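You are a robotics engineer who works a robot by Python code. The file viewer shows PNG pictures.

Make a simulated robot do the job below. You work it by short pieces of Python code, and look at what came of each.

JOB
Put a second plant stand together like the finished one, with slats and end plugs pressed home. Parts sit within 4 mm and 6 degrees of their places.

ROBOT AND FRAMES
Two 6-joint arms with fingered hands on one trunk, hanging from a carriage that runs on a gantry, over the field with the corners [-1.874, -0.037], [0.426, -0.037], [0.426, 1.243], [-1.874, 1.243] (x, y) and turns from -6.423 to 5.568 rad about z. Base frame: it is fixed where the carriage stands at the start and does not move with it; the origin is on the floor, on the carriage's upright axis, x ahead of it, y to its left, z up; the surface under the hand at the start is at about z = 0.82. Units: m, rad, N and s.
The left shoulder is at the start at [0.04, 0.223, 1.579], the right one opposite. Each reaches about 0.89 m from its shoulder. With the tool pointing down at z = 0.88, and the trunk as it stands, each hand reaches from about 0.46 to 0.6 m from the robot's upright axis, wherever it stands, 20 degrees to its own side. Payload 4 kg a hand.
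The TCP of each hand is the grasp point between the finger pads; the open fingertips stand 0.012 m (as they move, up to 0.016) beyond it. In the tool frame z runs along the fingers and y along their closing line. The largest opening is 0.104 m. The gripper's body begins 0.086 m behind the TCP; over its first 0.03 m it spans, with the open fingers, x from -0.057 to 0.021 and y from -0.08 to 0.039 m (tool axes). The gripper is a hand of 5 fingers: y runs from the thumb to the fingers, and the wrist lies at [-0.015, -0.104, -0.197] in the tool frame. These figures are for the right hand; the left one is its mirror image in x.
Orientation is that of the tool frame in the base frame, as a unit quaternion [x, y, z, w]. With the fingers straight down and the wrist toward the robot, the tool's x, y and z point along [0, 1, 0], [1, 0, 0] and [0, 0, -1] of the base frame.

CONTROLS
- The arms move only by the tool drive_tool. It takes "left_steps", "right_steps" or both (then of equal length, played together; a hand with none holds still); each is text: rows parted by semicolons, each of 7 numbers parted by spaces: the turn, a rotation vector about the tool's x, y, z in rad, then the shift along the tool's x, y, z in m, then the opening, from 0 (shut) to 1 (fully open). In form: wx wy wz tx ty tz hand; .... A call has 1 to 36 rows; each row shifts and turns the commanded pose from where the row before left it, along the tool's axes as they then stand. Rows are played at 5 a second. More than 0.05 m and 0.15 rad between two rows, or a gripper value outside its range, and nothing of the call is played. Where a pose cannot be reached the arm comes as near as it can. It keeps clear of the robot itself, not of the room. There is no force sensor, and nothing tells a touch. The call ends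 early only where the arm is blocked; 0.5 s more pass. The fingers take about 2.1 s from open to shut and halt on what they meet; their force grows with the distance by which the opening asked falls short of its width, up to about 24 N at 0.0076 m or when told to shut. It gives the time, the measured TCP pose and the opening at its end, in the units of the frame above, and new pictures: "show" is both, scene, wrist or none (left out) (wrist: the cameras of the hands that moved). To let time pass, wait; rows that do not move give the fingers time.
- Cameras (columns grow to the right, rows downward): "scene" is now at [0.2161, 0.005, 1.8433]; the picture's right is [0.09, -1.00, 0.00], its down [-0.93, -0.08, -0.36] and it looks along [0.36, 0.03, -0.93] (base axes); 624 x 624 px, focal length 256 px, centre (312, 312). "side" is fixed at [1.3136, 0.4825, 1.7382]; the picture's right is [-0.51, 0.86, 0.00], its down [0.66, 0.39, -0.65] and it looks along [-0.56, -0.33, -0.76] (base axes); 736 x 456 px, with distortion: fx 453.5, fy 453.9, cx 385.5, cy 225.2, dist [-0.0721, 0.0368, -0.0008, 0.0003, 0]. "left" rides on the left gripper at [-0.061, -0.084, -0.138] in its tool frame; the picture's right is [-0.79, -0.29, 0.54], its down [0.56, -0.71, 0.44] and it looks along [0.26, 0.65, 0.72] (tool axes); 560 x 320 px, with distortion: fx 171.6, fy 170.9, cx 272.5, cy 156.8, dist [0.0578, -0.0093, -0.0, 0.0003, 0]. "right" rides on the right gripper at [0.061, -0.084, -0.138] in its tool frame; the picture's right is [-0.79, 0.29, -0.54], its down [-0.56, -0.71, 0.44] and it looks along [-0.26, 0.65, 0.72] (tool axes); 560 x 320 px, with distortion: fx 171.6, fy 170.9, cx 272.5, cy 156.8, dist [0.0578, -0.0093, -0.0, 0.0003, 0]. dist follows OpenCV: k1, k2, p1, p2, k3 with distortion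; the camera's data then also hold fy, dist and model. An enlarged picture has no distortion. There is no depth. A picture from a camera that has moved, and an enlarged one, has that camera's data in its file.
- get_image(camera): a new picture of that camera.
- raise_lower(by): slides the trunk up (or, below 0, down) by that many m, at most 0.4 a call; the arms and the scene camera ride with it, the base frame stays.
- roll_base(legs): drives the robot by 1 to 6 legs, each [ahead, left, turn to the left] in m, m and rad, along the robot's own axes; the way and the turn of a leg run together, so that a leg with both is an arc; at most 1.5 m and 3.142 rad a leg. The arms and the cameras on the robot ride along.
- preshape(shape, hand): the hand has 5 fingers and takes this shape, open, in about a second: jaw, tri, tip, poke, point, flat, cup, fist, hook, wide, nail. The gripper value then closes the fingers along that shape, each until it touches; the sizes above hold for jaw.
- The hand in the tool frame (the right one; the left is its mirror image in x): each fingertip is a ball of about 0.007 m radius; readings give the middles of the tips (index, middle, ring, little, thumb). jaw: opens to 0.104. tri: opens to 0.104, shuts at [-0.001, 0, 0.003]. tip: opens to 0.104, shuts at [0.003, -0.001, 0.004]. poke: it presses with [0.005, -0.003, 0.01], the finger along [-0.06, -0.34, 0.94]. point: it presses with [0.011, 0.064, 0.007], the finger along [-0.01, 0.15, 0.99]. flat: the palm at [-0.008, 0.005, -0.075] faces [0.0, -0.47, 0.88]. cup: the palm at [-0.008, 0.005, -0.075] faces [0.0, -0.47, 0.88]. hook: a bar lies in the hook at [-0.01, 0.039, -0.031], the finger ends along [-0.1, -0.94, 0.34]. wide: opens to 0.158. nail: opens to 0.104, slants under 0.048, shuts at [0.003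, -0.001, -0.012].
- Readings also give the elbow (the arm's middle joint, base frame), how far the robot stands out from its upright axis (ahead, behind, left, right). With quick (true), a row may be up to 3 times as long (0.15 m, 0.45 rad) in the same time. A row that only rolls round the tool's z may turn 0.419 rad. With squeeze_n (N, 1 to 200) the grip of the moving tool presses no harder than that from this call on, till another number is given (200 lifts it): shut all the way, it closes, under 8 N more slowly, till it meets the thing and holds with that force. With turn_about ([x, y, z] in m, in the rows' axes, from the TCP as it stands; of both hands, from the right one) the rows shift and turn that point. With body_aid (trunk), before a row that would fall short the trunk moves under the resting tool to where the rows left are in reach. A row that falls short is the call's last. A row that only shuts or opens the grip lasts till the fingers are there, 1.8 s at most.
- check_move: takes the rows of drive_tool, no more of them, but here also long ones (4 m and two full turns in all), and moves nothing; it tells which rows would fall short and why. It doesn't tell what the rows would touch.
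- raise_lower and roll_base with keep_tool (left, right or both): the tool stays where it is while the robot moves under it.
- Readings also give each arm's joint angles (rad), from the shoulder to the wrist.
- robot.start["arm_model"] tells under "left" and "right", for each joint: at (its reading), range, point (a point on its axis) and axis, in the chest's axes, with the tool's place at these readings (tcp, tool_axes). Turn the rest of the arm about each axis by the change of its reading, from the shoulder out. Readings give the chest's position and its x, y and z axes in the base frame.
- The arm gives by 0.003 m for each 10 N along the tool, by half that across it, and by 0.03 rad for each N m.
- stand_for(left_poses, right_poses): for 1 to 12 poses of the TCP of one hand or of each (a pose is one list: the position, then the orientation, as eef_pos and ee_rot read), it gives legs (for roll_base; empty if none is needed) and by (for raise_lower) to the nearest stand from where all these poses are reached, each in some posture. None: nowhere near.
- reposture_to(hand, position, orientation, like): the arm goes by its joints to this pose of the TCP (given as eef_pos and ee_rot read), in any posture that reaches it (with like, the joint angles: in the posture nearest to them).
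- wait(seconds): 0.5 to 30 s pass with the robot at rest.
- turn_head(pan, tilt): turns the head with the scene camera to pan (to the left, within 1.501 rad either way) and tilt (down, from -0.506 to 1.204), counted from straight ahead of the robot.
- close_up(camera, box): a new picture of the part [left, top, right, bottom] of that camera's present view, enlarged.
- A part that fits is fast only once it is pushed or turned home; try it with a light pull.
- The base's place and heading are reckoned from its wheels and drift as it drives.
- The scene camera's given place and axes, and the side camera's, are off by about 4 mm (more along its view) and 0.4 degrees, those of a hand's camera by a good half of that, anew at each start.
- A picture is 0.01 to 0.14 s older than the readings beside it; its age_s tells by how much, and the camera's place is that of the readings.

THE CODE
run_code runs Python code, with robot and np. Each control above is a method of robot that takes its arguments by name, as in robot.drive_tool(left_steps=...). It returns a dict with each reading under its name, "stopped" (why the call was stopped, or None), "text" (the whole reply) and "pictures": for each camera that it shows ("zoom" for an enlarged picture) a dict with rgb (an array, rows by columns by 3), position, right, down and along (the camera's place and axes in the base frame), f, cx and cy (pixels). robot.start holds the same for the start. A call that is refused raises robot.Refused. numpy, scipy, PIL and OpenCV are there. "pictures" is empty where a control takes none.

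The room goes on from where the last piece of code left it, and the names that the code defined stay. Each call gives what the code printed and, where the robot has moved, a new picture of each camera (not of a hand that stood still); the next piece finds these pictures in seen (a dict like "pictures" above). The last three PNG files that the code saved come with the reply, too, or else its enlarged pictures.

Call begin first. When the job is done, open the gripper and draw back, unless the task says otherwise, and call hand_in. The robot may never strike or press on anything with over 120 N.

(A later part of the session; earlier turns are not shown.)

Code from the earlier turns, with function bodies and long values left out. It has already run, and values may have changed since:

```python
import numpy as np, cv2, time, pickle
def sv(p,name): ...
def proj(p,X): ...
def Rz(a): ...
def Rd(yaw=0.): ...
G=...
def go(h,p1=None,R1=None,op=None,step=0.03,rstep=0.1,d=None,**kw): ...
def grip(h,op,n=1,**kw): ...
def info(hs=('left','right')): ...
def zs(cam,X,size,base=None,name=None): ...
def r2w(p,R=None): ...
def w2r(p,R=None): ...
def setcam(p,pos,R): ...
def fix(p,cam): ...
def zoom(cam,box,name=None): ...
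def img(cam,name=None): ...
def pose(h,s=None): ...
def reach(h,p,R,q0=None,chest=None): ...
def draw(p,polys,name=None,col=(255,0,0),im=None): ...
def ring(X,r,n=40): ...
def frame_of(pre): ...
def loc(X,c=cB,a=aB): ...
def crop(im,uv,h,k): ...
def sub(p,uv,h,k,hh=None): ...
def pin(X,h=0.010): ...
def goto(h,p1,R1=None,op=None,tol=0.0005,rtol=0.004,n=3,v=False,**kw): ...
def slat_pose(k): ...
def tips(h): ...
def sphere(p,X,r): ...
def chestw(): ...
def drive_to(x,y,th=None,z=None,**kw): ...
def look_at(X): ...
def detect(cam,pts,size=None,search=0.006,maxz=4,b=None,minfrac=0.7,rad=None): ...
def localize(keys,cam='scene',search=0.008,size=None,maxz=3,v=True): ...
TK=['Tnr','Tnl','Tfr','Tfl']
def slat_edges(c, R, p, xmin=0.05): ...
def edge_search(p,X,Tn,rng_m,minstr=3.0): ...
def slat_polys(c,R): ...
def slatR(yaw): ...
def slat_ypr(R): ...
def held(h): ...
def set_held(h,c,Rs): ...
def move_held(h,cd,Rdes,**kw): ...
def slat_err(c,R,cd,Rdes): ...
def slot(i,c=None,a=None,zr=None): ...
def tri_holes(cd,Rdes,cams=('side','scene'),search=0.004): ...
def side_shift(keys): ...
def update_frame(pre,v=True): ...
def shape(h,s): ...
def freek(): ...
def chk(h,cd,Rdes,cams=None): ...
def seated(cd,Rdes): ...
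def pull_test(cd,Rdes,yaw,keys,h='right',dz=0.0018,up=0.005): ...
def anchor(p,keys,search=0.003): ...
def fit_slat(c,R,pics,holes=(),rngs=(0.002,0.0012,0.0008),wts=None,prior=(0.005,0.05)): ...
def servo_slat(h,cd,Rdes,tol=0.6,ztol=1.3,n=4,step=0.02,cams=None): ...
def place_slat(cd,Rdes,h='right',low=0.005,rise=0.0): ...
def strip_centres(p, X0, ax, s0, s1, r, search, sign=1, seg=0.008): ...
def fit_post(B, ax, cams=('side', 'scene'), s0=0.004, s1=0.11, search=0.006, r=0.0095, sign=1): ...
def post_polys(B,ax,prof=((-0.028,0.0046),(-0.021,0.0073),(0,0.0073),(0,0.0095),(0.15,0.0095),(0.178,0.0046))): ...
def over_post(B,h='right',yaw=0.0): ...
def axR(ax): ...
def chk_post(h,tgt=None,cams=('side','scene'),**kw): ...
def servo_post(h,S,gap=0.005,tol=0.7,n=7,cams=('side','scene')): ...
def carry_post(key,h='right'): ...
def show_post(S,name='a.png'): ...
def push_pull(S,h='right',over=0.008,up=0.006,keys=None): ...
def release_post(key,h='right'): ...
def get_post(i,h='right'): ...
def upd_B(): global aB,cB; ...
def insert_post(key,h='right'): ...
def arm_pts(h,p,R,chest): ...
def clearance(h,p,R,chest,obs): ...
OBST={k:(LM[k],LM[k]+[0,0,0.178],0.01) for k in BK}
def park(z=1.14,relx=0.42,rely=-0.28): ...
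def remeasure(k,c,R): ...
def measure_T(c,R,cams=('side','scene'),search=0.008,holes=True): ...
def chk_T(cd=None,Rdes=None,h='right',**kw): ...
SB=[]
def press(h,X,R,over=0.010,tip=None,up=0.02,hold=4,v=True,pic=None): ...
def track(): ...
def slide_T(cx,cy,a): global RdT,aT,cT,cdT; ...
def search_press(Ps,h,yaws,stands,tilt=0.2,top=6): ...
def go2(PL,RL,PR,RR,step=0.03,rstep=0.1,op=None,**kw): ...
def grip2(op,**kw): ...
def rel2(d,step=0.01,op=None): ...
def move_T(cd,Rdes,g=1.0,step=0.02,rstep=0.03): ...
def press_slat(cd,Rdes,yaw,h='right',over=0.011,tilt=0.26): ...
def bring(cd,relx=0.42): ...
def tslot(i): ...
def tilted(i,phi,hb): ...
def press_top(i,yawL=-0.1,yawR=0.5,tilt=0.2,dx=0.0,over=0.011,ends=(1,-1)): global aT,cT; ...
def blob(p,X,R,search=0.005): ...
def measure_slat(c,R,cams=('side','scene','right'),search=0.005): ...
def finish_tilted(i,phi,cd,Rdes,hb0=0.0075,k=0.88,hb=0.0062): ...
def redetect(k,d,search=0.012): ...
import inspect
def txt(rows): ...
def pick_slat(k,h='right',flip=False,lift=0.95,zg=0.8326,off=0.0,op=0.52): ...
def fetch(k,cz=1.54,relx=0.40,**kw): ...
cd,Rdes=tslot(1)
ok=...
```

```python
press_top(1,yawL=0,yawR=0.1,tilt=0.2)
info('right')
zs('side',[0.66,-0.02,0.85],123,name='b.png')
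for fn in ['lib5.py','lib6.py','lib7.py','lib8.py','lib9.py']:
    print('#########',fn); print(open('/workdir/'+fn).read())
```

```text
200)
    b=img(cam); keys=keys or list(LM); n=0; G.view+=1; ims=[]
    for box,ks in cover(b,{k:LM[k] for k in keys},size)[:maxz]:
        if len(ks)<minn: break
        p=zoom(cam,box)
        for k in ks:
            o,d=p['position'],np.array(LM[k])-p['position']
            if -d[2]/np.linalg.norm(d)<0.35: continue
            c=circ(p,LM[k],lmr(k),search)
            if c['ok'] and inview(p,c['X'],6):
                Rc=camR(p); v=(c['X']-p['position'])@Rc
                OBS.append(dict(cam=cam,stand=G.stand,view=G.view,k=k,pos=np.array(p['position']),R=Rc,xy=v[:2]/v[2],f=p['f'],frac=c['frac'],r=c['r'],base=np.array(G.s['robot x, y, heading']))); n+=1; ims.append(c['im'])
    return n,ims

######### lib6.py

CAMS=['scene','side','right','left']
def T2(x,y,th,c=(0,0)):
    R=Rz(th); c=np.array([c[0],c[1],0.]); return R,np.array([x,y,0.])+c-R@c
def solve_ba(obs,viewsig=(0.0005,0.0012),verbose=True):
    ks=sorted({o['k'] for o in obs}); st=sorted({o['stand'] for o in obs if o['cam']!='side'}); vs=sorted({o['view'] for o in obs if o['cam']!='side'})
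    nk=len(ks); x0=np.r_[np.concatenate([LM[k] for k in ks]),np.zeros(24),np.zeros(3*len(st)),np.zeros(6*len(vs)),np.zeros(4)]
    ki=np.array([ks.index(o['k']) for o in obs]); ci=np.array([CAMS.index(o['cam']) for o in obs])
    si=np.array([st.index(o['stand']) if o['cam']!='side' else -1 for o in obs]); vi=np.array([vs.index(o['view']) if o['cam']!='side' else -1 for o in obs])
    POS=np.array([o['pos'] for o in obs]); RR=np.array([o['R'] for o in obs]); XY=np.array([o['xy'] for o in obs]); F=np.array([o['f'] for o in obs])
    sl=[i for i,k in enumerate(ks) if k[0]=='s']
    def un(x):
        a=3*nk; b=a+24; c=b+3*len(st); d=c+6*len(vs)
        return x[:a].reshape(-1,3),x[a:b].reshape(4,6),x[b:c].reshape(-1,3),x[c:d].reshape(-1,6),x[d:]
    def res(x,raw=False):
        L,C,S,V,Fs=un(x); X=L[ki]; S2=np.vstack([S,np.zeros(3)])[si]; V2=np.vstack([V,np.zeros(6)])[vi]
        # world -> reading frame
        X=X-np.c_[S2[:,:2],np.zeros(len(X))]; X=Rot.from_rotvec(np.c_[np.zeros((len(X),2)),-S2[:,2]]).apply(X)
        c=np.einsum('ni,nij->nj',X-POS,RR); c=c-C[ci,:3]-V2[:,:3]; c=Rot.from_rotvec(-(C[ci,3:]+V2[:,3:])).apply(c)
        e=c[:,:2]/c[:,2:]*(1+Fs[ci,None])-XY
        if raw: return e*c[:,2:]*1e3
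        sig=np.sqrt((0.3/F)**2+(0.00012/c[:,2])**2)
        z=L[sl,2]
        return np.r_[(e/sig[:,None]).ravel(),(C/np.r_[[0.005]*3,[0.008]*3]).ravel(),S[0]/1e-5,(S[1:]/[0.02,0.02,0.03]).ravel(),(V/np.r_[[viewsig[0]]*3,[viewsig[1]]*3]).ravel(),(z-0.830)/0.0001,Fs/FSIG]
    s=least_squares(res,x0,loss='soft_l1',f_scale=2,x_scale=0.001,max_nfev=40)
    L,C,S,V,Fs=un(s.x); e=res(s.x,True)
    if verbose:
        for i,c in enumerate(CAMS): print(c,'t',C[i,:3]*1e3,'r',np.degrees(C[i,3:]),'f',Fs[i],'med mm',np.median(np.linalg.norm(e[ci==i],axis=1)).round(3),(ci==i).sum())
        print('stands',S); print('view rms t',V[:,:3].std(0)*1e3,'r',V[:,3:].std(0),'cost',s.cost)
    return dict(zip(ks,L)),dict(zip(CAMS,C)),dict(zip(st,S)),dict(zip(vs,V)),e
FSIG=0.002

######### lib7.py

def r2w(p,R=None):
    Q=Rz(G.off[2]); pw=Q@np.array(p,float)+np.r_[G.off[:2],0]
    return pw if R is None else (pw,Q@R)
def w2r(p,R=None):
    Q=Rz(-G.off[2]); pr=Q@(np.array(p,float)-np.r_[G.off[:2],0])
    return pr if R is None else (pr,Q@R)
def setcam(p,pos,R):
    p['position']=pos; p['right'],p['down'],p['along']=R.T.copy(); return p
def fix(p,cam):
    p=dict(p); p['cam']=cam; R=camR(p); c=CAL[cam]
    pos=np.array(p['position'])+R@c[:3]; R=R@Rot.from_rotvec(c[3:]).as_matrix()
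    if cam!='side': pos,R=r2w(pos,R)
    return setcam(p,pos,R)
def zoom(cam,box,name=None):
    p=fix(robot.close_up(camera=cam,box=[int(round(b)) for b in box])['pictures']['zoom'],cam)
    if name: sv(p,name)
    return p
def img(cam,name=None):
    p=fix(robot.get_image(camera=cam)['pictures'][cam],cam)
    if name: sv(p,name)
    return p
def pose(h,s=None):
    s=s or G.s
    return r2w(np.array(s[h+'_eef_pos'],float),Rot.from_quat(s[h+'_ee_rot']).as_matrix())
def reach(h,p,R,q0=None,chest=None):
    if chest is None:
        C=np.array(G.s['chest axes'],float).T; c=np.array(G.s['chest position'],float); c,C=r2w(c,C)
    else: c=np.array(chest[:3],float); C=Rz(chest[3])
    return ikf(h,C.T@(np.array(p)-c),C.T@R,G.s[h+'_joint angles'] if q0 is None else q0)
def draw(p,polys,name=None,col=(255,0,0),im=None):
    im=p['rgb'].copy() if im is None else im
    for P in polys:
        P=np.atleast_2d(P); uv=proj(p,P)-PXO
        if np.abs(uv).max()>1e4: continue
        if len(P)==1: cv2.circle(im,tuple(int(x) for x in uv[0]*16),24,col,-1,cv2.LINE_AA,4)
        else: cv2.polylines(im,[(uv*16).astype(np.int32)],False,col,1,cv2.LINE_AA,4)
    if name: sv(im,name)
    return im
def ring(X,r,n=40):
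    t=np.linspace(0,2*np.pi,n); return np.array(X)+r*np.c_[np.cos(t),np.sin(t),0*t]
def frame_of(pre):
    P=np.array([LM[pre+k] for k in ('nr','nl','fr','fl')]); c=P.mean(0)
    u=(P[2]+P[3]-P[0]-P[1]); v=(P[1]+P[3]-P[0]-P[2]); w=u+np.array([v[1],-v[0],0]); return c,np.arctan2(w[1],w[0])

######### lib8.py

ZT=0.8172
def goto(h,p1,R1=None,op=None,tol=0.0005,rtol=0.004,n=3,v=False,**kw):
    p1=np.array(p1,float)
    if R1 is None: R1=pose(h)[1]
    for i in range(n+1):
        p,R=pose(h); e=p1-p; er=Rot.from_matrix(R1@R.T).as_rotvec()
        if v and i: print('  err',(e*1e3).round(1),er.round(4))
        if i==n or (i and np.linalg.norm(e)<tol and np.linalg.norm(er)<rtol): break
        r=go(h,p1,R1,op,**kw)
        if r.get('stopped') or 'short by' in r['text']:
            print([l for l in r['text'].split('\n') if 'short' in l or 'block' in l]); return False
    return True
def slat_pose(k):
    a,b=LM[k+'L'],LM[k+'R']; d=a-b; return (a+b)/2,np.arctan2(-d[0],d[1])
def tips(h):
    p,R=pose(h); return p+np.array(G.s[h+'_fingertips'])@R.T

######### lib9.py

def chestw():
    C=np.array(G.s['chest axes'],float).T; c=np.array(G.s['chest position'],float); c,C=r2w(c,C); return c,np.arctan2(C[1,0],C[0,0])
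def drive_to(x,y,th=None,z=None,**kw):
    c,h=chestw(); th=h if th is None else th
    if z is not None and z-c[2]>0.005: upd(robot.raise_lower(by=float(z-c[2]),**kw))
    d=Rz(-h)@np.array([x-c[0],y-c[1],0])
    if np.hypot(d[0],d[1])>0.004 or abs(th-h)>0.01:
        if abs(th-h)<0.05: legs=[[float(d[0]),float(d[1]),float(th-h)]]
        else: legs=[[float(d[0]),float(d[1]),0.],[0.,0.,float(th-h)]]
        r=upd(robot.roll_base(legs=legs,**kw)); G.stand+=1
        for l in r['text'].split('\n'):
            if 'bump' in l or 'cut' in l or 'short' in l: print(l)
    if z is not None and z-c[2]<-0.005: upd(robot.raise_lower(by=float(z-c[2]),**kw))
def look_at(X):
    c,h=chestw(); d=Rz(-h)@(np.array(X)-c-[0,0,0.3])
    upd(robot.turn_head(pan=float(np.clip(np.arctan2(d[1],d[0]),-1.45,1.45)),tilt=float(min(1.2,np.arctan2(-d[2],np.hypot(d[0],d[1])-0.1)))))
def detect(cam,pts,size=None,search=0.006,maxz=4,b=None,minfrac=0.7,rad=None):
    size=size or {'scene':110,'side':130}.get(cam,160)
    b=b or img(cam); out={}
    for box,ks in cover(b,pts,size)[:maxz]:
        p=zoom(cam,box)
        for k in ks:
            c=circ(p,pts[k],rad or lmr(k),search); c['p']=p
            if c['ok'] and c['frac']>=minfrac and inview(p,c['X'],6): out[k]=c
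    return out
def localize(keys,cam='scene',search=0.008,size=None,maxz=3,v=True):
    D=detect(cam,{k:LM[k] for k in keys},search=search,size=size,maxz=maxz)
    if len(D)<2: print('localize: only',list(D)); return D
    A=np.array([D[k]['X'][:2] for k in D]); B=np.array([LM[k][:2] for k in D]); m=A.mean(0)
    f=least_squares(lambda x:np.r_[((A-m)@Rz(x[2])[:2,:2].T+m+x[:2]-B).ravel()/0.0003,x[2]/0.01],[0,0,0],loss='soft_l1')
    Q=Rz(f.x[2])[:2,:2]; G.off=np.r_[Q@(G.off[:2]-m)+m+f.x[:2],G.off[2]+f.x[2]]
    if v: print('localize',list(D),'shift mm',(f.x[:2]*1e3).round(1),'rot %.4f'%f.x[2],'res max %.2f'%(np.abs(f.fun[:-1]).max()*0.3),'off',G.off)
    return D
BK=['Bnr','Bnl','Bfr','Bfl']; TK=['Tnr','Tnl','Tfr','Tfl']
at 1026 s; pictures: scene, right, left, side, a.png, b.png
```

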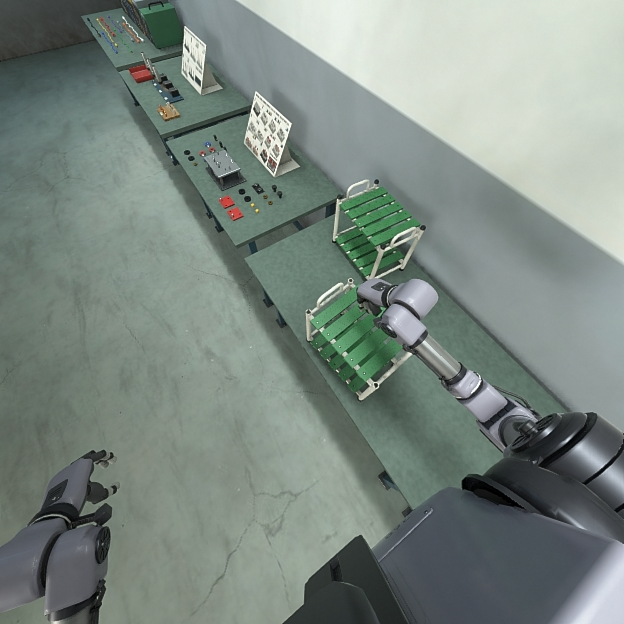

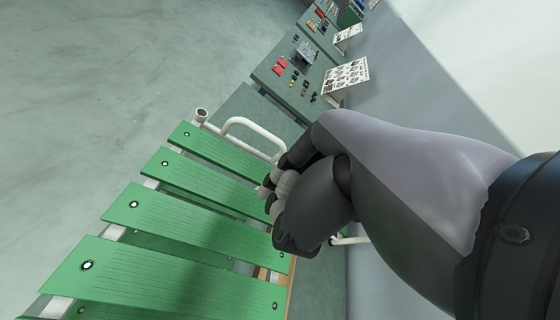

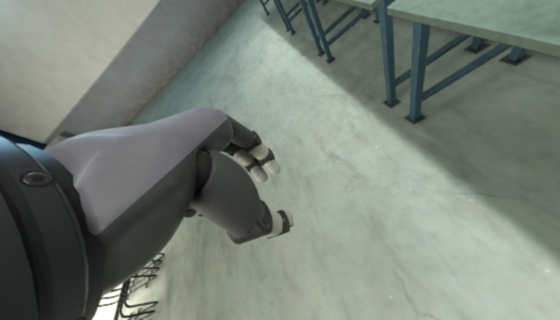

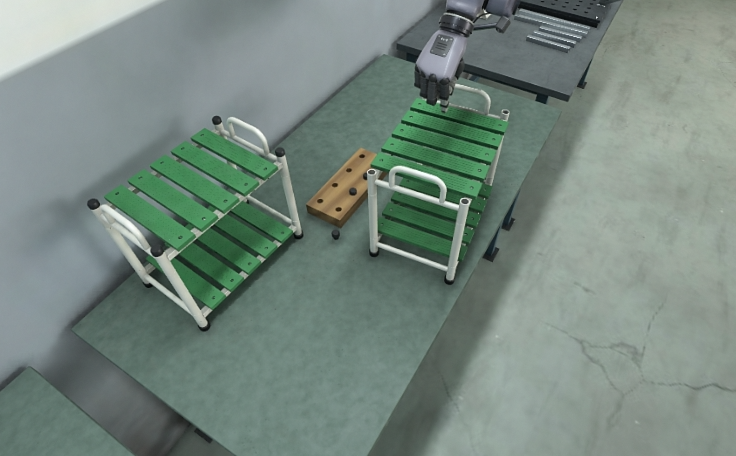

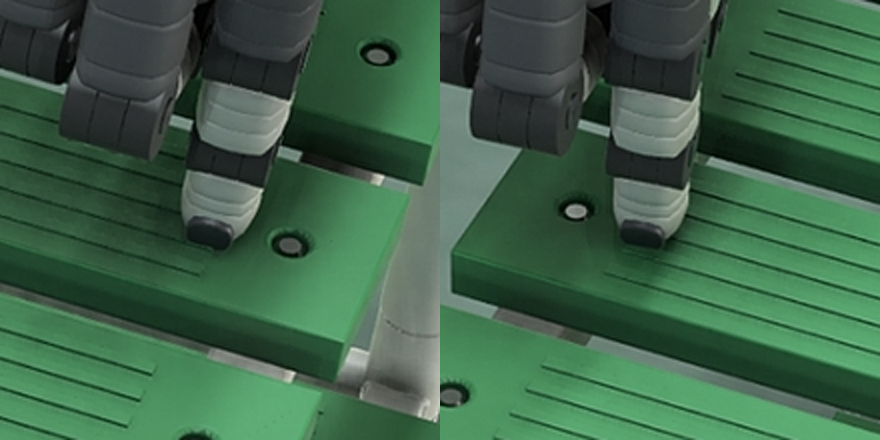

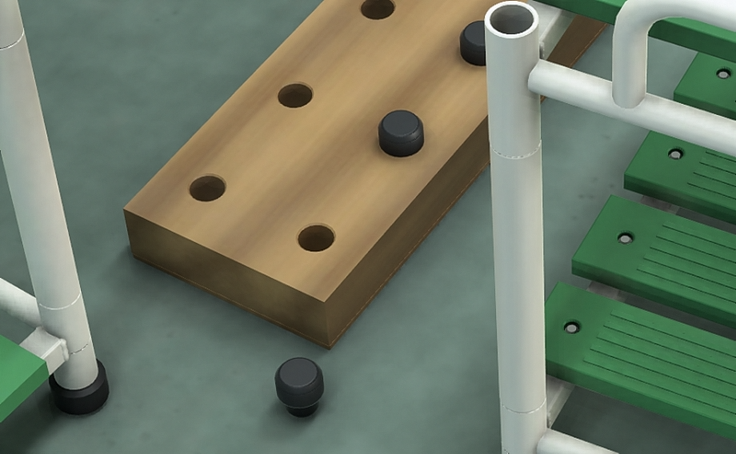

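```python
cT,aT=update_frame('T')
for i in range(-2,3): seated(*tslot(i))
info()
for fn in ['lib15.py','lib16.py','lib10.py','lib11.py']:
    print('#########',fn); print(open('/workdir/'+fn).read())
print(OBST)
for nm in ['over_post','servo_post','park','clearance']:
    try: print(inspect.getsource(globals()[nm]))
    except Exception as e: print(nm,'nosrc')
```

```text
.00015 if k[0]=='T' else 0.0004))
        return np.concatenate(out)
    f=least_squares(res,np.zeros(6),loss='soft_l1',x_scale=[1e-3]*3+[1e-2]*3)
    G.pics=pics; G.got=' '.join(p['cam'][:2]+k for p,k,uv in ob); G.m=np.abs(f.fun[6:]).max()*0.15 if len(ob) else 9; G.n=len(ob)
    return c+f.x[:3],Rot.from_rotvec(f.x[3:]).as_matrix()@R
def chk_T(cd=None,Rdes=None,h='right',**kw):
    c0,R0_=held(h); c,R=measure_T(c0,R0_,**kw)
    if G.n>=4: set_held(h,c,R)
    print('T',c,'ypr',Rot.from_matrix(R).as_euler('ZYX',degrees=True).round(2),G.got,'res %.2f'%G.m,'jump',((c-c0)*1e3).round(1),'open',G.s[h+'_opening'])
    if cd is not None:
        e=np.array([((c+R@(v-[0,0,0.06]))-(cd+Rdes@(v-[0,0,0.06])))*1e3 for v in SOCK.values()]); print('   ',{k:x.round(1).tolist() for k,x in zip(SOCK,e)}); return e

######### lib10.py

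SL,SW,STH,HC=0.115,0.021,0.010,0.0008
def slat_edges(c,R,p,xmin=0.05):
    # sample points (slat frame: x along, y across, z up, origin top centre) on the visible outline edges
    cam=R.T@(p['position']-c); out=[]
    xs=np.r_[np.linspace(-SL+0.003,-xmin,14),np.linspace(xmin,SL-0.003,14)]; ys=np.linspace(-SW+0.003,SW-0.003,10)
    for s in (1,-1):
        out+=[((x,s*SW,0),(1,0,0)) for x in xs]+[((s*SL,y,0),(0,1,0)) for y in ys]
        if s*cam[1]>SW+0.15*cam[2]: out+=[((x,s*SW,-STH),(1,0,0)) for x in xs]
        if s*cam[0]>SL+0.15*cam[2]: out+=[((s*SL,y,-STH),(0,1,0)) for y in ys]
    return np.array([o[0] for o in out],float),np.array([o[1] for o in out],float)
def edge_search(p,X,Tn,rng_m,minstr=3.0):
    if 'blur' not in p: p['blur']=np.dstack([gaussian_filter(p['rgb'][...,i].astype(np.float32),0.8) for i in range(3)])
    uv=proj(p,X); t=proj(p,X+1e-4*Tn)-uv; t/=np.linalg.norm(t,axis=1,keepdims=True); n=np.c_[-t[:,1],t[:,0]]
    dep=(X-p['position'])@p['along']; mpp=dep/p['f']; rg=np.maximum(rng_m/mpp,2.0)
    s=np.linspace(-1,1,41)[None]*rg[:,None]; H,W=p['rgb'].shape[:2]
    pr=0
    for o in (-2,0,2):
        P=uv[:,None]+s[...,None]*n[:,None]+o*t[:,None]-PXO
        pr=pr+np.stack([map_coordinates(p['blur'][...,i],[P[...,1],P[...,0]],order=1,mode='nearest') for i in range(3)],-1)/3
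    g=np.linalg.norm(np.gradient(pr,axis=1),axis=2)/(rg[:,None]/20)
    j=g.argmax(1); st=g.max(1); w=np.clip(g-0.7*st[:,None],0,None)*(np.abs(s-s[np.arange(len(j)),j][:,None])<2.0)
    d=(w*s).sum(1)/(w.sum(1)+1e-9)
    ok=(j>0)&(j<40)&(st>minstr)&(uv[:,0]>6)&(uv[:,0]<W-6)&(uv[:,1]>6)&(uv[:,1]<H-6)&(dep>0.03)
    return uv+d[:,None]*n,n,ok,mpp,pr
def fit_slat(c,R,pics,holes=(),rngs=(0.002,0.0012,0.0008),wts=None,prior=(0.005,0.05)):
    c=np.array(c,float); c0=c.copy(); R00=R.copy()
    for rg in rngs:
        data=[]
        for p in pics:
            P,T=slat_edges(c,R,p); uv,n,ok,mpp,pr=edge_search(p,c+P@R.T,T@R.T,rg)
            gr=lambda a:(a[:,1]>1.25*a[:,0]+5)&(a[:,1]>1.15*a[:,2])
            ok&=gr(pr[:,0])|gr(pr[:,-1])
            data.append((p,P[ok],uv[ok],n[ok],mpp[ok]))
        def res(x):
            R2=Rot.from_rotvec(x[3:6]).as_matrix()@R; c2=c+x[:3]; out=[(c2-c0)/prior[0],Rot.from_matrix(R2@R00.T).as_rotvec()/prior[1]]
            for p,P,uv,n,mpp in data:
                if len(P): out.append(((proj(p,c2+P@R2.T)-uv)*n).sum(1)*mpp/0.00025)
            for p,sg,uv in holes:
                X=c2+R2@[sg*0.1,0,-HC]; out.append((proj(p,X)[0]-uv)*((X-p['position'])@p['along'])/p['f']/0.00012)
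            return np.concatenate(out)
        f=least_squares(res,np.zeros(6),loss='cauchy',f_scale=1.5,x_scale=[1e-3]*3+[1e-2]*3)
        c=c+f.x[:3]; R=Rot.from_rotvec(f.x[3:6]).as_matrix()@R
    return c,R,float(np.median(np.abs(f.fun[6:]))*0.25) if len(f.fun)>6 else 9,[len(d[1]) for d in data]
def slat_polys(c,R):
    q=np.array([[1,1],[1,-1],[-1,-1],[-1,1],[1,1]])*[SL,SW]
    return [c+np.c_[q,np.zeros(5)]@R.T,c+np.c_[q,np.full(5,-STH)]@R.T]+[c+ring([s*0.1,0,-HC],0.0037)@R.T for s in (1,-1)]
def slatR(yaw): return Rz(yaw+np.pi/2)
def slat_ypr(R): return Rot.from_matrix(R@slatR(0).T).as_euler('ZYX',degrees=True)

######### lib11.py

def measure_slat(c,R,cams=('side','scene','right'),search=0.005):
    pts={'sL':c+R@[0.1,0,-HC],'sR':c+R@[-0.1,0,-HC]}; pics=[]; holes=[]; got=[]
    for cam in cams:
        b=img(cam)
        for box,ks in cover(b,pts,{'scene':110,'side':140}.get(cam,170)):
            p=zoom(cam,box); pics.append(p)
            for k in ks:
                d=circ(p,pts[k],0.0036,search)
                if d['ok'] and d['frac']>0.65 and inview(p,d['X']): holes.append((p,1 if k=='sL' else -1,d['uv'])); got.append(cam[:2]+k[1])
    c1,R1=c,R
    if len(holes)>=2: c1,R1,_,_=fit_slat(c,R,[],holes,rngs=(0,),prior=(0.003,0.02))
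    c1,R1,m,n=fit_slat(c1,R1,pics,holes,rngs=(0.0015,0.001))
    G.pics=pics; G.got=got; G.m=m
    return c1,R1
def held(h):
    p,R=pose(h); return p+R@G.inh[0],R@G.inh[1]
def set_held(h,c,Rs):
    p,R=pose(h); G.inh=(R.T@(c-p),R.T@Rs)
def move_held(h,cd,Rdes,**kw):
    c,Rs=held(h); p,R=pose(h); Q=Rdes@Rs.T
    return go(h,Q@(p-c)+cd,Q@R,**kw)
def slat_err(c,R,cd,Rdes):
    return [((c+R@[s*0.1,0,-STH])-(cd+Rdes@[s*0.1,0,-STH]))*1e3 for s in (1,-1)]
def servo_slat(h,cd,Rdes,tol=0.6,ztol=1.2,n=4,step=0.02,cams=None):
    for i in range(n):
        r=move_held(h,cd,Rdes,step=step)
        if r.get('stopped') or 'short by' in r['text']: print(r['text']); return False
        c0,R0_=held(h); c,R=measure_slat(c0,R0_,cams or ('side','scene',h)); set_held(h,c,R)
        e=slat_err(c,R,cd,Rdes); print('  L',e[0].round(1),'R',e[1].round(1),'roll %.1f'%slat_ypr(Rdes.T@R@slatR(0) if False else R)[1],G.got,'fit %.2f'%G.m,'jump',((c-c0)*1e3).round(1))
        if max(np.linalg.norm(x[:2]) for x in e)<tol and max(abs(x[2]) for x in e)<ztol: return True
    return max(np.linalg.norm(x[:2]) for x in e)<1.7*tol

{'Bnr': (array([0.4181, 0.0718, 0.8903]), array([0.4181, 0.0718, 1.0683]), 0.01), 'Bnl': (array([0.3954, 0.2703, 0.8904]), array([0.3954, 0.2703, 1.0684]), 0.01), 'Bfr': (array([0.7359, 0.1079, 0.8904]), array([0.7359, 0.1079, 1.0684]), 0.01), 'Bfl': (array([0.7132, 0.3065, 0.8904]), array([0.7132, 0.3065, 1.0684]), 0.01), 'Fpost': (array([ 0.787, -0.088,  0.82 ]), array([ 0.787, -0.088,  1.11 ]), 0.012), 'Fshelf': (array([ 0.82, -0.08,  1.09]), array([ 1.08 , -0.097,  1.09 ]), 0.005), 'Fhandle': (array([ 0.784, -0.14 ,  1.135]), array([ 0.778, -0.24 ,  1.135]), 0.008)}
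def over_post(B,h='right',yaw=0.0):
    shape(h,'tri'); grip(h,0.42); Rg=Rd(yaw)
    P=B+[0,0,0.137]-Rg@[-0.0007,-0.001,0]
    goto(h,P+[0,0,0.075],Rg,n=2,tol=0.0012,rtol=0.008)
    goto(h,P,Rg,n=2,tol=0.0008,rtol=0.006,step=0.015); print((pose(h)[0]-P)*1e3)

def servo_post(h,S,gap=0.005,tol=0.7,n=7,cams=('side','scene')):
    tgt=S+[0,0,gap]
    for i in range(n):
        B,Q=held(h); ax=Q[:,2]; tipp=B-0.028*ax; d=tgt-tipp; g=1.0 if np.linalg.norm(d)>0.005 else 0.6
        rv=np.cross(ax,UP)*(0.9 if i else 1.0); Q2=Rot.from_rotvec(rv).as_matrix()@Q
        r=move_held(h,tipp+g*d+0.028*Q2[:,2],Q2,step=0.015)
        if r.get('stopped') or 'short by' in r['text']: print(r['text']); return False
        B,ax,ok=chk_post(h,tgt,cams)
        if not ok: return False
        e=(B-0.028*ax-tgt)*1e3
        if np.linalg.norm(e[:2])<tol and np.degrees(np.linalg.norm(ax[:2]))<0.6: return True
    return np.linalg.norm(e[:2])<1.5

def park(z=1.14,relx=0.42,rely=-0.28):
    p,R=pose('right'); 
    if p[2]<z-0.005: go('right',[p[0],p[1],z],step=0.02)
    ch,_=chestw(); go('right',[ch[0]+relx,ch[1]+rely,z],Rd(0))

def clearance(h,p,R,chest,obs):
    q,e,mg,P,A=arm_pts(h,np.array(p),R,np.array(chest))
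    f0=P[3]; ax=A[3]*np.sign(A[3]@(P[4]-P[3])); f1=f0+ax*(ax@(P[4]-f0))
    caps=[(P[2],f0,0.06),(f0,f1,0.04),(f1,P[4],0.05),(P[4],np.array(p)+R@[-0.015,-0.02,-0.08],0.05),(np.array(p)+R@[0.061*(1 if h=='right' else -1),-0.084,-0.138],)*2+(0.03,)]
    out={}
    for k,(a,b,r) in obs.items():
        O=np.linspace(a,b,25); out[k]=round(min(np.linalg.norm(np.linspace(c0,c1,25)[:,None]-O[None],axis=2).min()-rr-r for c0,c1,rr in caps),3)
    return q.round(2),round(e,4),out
at 1026 s; pictures: 2464_zoom.png, 2466_zoom.png, 2468_zoom.png
```

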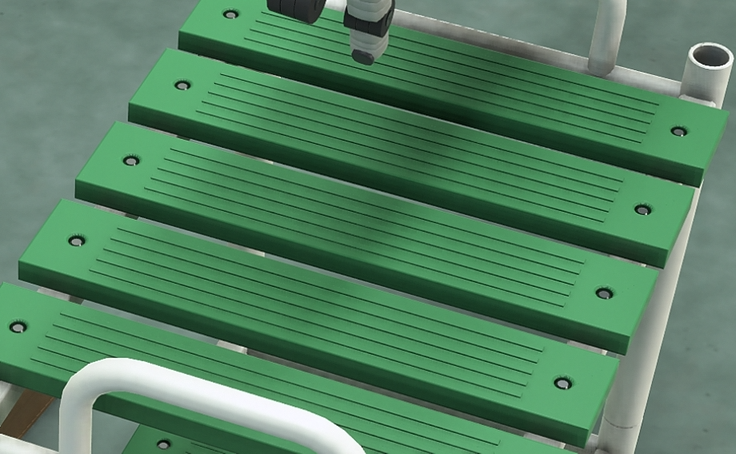

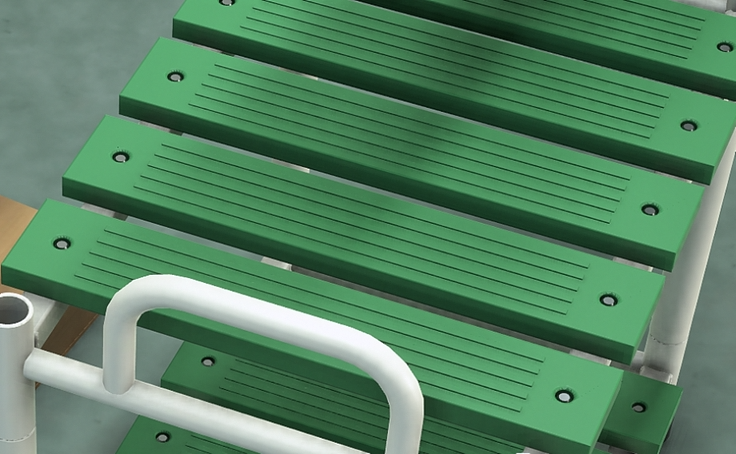

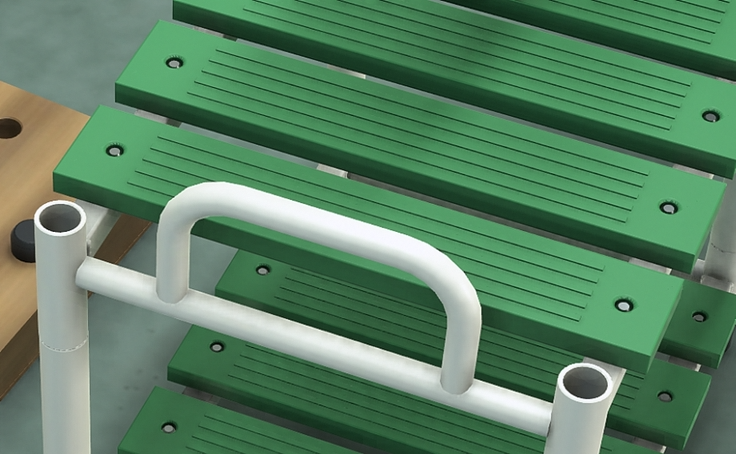

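```python
for i in range(-2,3): seated(*tslot(i))
info()
def Tl(x,y,z): return np.r_[(cT+Rz(aT)@[x,y,0])[:2],z]
OB={}
for k,(x,y) in dict(nr=(-.16,-.1),nl=(-.16,.1),fr=(.16,-.1),fl=(.16,.1)).items(): OB['p'+k]=(Tl(x,y,0.82),Tl(x,y,1.105),0.011)
OB['edgeR']=(Tl(-.135,-.11,1.09),Tl(.135,-.11,1.09),0.007)
OB['edgeL']=(Tl(-.135,.11,1.09),Tl(.135,.11,1.09),0.007)
OB['lowR']=(Tl(-.135,-.11,0.878),Tl(.135,-.11,0.878),0.007)
OB['hN']=(Tl(-.16,-.05,1.135),Tl(-.16,.05,1.135),0.008)
OB['hF']=(Tl(.16,-.05,1.135),Tl(.16,.05,1.135),0.008)
for k in ('Fpost','Fshelf','Fhandle'): OB[k]=OBST[k]
PL={'a':np.array([0.4711,-0.035,0.866]),'b':np.array([0.5413,-0.035,0.866]),'c':np.array([0.6111,-0.035,0.866]),'d':np.array([0.744,0.0,0.844])}
for k,X in PL.items():
    for yaw in (0,0.3,0.6):
        for rx,ry in ((0.45,-0.2),(0.48,-0.28)):
            ch=[X[0]-rx,X[1]-ry,1.54,0]
            q,e,o=clearance('right',X,Rd(yaw),ch,OB); m=sorted(o.items(),key=lambda t:t[1])[:2]
            print(k,yaw,rx,ry,e,q[[1,3,5,6]],[(a,float(b)) for a,b in m])
```

```text
seated? {'sL': array([0.1, 0.1]), 'sR': array([0.2, 0.2])}
seated? {'sL': array([-0.1, -0.1]), 'sR': array([0. , 0.1])}
seated? {'sL': array([-0.2, -0.2]), 'sR': array([0. , 0.1])}
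seated? {'sL': array([ 0. , -0.1]), 'sR': array([-0.3,  0. ])}
seated? {'sL': array([-0.1, -0.1]), 'sR': array([-0.1,  0.1])}
left [0.5706 0.9275 1.2088] ypr [0.32 0.08 0.24] open 0.0402 tri q [-0.32  0.69  0.    2.22  0.4  -1.17  0.43]
right [0.5893 0.1866 1.199 ] ypr [-0.   -0.08  0.24] open 0.0002 poke q [-0.21  0.49  0.    2.17  0.33 -1.27  0.28]
base [0.1739, 0.5442, 0.003] chest [0.1716, 0.5461, 1.6166] head [-0.581, 1.112] t 1026.1
a 0 0.45 -0.2 0.0 [-0.15  1.21 -0.56  0.1 ] [('pnr', 0.014), ('edgeR', 0.045)]
a 0 0.48 -0.28 0.0 [ 0.02  1.14 -0.57 -0.01] [('pnr', 0.014), ('edgeR', 0.039)]
a 0.3 0.45 -0.2 0.0 [-0.08  1.27 -0.67 -0.43] [('pnr', 0.038), ('edgeR', 0.05)]
a 0.3 0.48 -0.28 0.0 [ 0.09  1.16 -0.68 -0.53] [('pnr', 0.037), ('edgeR', 0.048)]
a 0.6 0.45 -0.2 0.0 [-0.02  1.27 -0.82 -0.84] [('pnr', 0.062), ('edgeR', 0.066)]
a 0.6 0.48 -0.28 0.0 [ 0.15  1.11 -0.82 -0.94] [('pnr', 0.064), ('edgeR', 0.066)]
b 0 0.45 -0.2 0.0 [-0.15  1.21 -0.56  0.1 ] [('pnr', -0.0), ('edgeR', 0.004)]
b 0 0.48 -0.28 0.0 [ 0.02  1.14 -0.57 -0.01] [('pnr', 0.001), ('edgeR', 0.001)]
b 0.3 0.45 -0.2 0.0 [-0.08  1.27 -0.67 -0.43] [('edgeR', 0.028), ('pnr', 0.035)]
b 0.3 0.48 -0.28 0.0 [ 0.09  1.16 -0.68 -0.53] [('edgeR', 0.029), ('pnr', 0.036)]
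b 0.6 0.45 -0.2 0.0 [-0.02  1.27 -0.82 -0.84] [('edgeR', 0.06), ('pnr', 0.064)]
b 0.6 0.48 -0.28 0.0 [ 0.15  1.11 -0.82 -0.94] [('edgeR', 0.063), ('pnr', 0.064)]
c 0 0.45 -0.2 0.0 [-0.15  1.21 -0.56  0.1 ] [('edgeR', 0.009), ('pnr', 0.013)]
c 0 0.48 -0.28 0.0 [ 0.02  1.14 -0.57 -0.01] [('edgeR', 0.004), ('pnr', 0.007)]
c 0.3 0.45 -0.2 0.0 [-0.08  1.27 -0.67 -0.43] [('edgeR', 0.036), ('pnr', 0.043)]
c 0.3 0.48 -0.28 0.0 [ 0.09  1.16 -0.68 -0.53] [('edgeR', 0.037), ('pnr', 0.038)]
c 0.6 0.45 -0.2 0.0 [-0.02  1.27 -0.82 -0.84] [('edgeR', 0.068), ('pnr', 0.073)]
c 0.6 0.48 -0.28 0.0 [ 0.15  1.11 -0.82 -0.94] [('pnr', 0.068), ('edgeR', 0.068)]
d 0 0.45 -0.2 0.0 [-0.14  1.09 -0.47  0.14] [('pnr', -0.019), ('edgeR', -0.018)]
d 0 0.48 -0.28 0.0 [ 0.02  1.01 -0.48 -0.02] [('pnr', -0.023), ('edgeR', -0.022)]
d 0.3 0.45 -0.2 0.0 [-0.08  1.16 -0.59 -0.46] [('edgeR', 0.005), ('pnr', 0.008)]
d 0.3 0.48 -0.28 0.0 [ 0.08  1.04 -0.6  -0.59] [('edgeR', 0.001), ('pnr', 0.004)]
d 0.6 0.45 -0.2 0.0 [-0.01  1.15 -0.75 -0.89] [('Fpost', 0.02), ('edgeR', 0.031)]
d 0.6 0.48 -0.28 0.0001 [ 0.14  0.97 -0.76 -1.03] [('Fpost', 0.02), ('edgeR', 0.027)]
at 1026 s; pictures: 2474_zoom.png, 2476_zoom.png, 2478_zoom.png
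```

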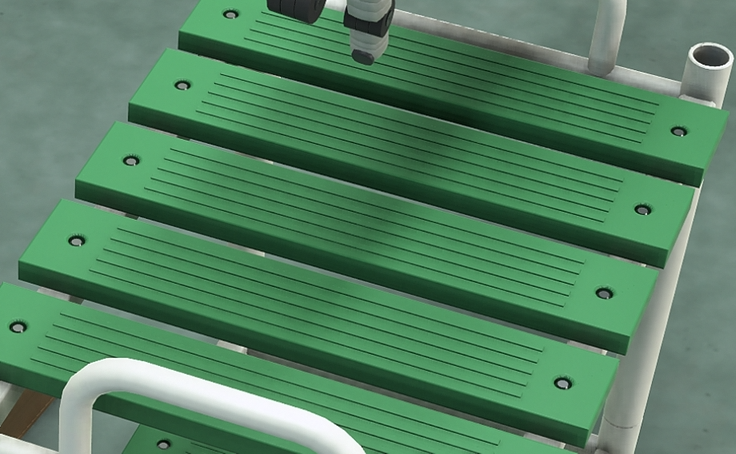

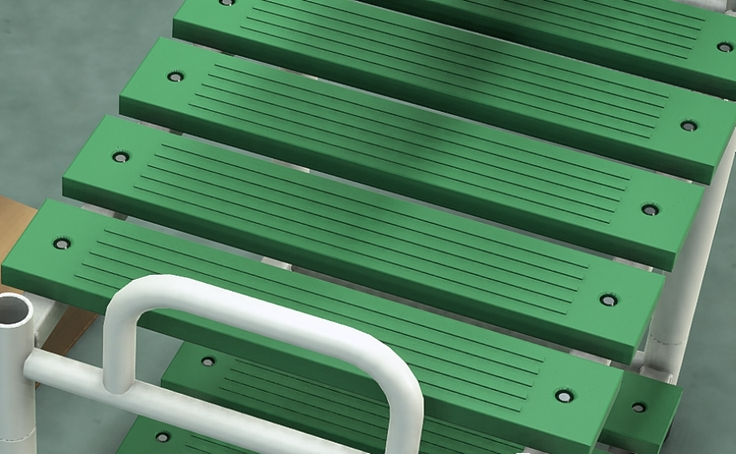

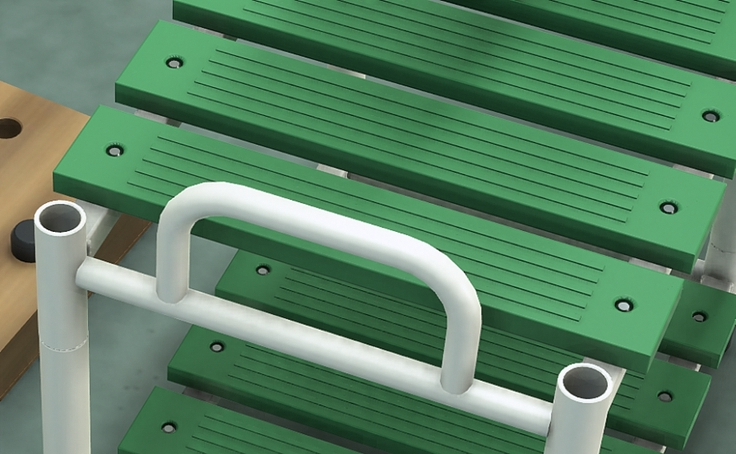

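```python
ch,_=chestw(); go('right',[ch[0]+0.40,ch[1]-0.42,1.22],Rd(0))
drive_to(0.10,0.2,0); look_at([0.6,-0.02,0.85])
shape('right','tri'); grip('right',0.34); print(np.array(G.s['right_fingertips']),G.s['right_opening'])
localize(TK+SB,maxz=2)
p1=zs('scene',[0.54,-0.035,0.86],104,name='a.png'); p2=zs('scene',[0.744,0,0.84],104,name='b.png')
info('right')
```

```text
[[ 0.0082  0.0249  0.0042]
 [-0.01    0.025   0.0042]
 [-0.0265 -0.0075 -0.055 ]
 [-0.042  -0.0108 -0.061 ]
 [-0.0001 -0.0249  0.0022]] 0.0359
localize ['Tnr', 'Tnl', 'Tfr', 'Tfl'] shift mm [0. 0.] rot -0.0003 res max 0.32 off [-0.0009  0.0012 -0.0003]
right [ 0.5025 -0.2174  1.2201] ypr [0.22 0.   0.  ] open 0.0359 tri q [-0.44  1.    0.    2.18  0.5  -0.95  0.64]
base [0.1018, 0.1998, -0.003] chest [0.1007, 0.1992, 1.6177] head [-0.417, 1.175] t 1034.0
at 1034 s; pictures: scene, right, left, side, a.png, b.png
```

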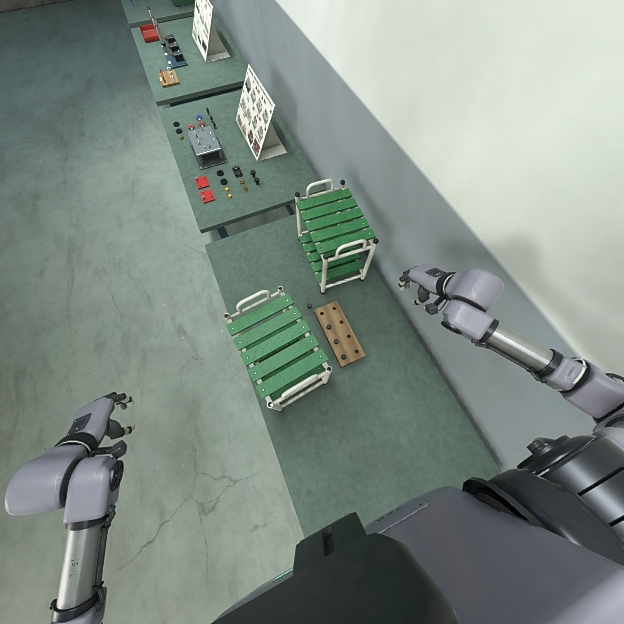

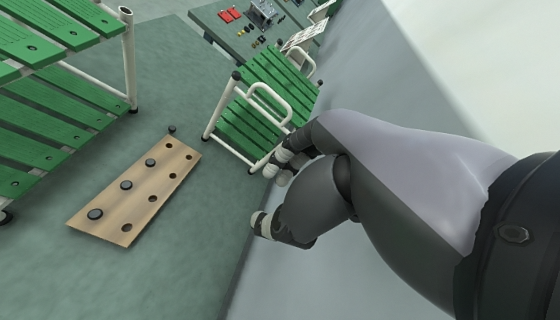

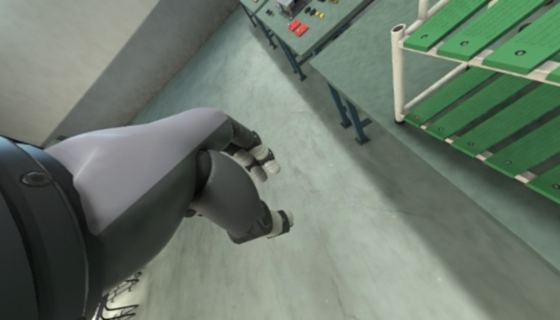

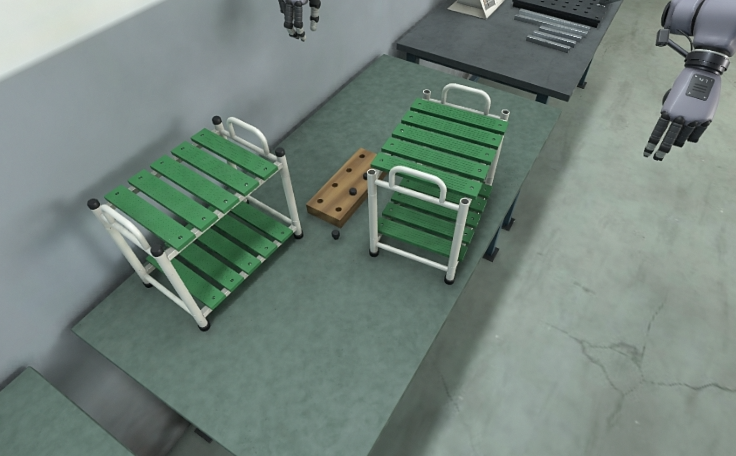

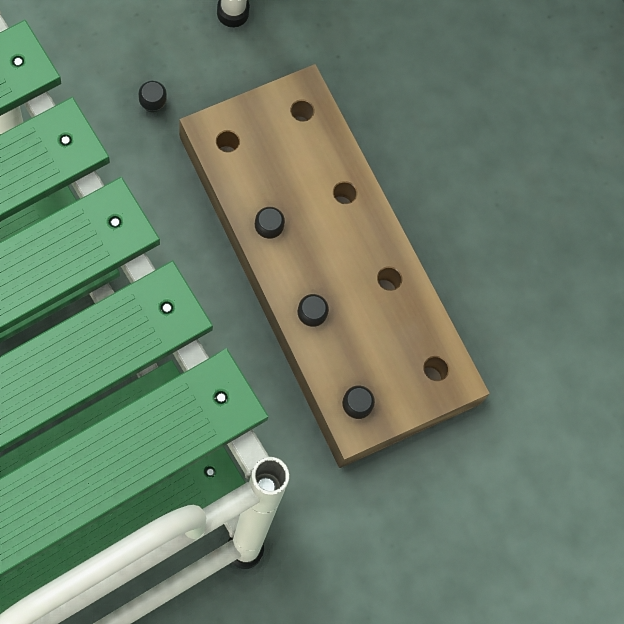

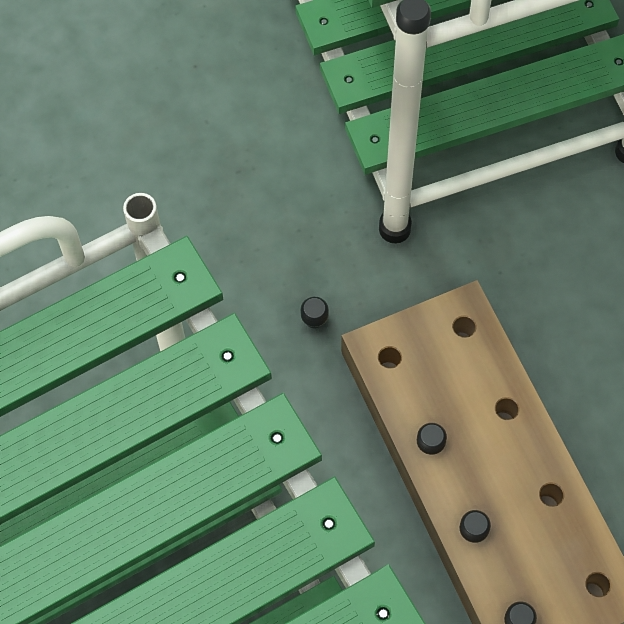

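```python
print('elbow',G.s['right_elbow'] if 'right_elbow' in G.s else [k for k in G.s.keys()])
go('right',[0.52,-0.09,1.20],Rd(0.3))
print('elbow',G.s.get('right_elbow'))
ims=[]
for cam,X,s in (('side',PL['d']-[0,0,0.008],123),('side',PL['c'],123),('right',PL['d']-[0,0,0.008],94),('right',PL['a'],94),('side',[0.787,-0.088,1.105],123),('scene',[0.787,-0.088,1.105],104)):
    z=zs(cam,X,s); ims.append(cv2.resize(sub(z,proj(z,X)[0],48,4)['rgb'],(384,384)))
ims=[np.clip(255*(im/255.)**0.6,0,255).astype(np.uint8) for im in ims]
sv(np.vstack([np.hstack(ims[:3]),np.hstack(ims[3:])]),'a.png')
```

```text
elbow [0.0894, -0.3135, 1.4387]
elbow [0.1279, -0.1178, 1.2868]
at 1035 s; pictures: scene, right, side, a.png
```

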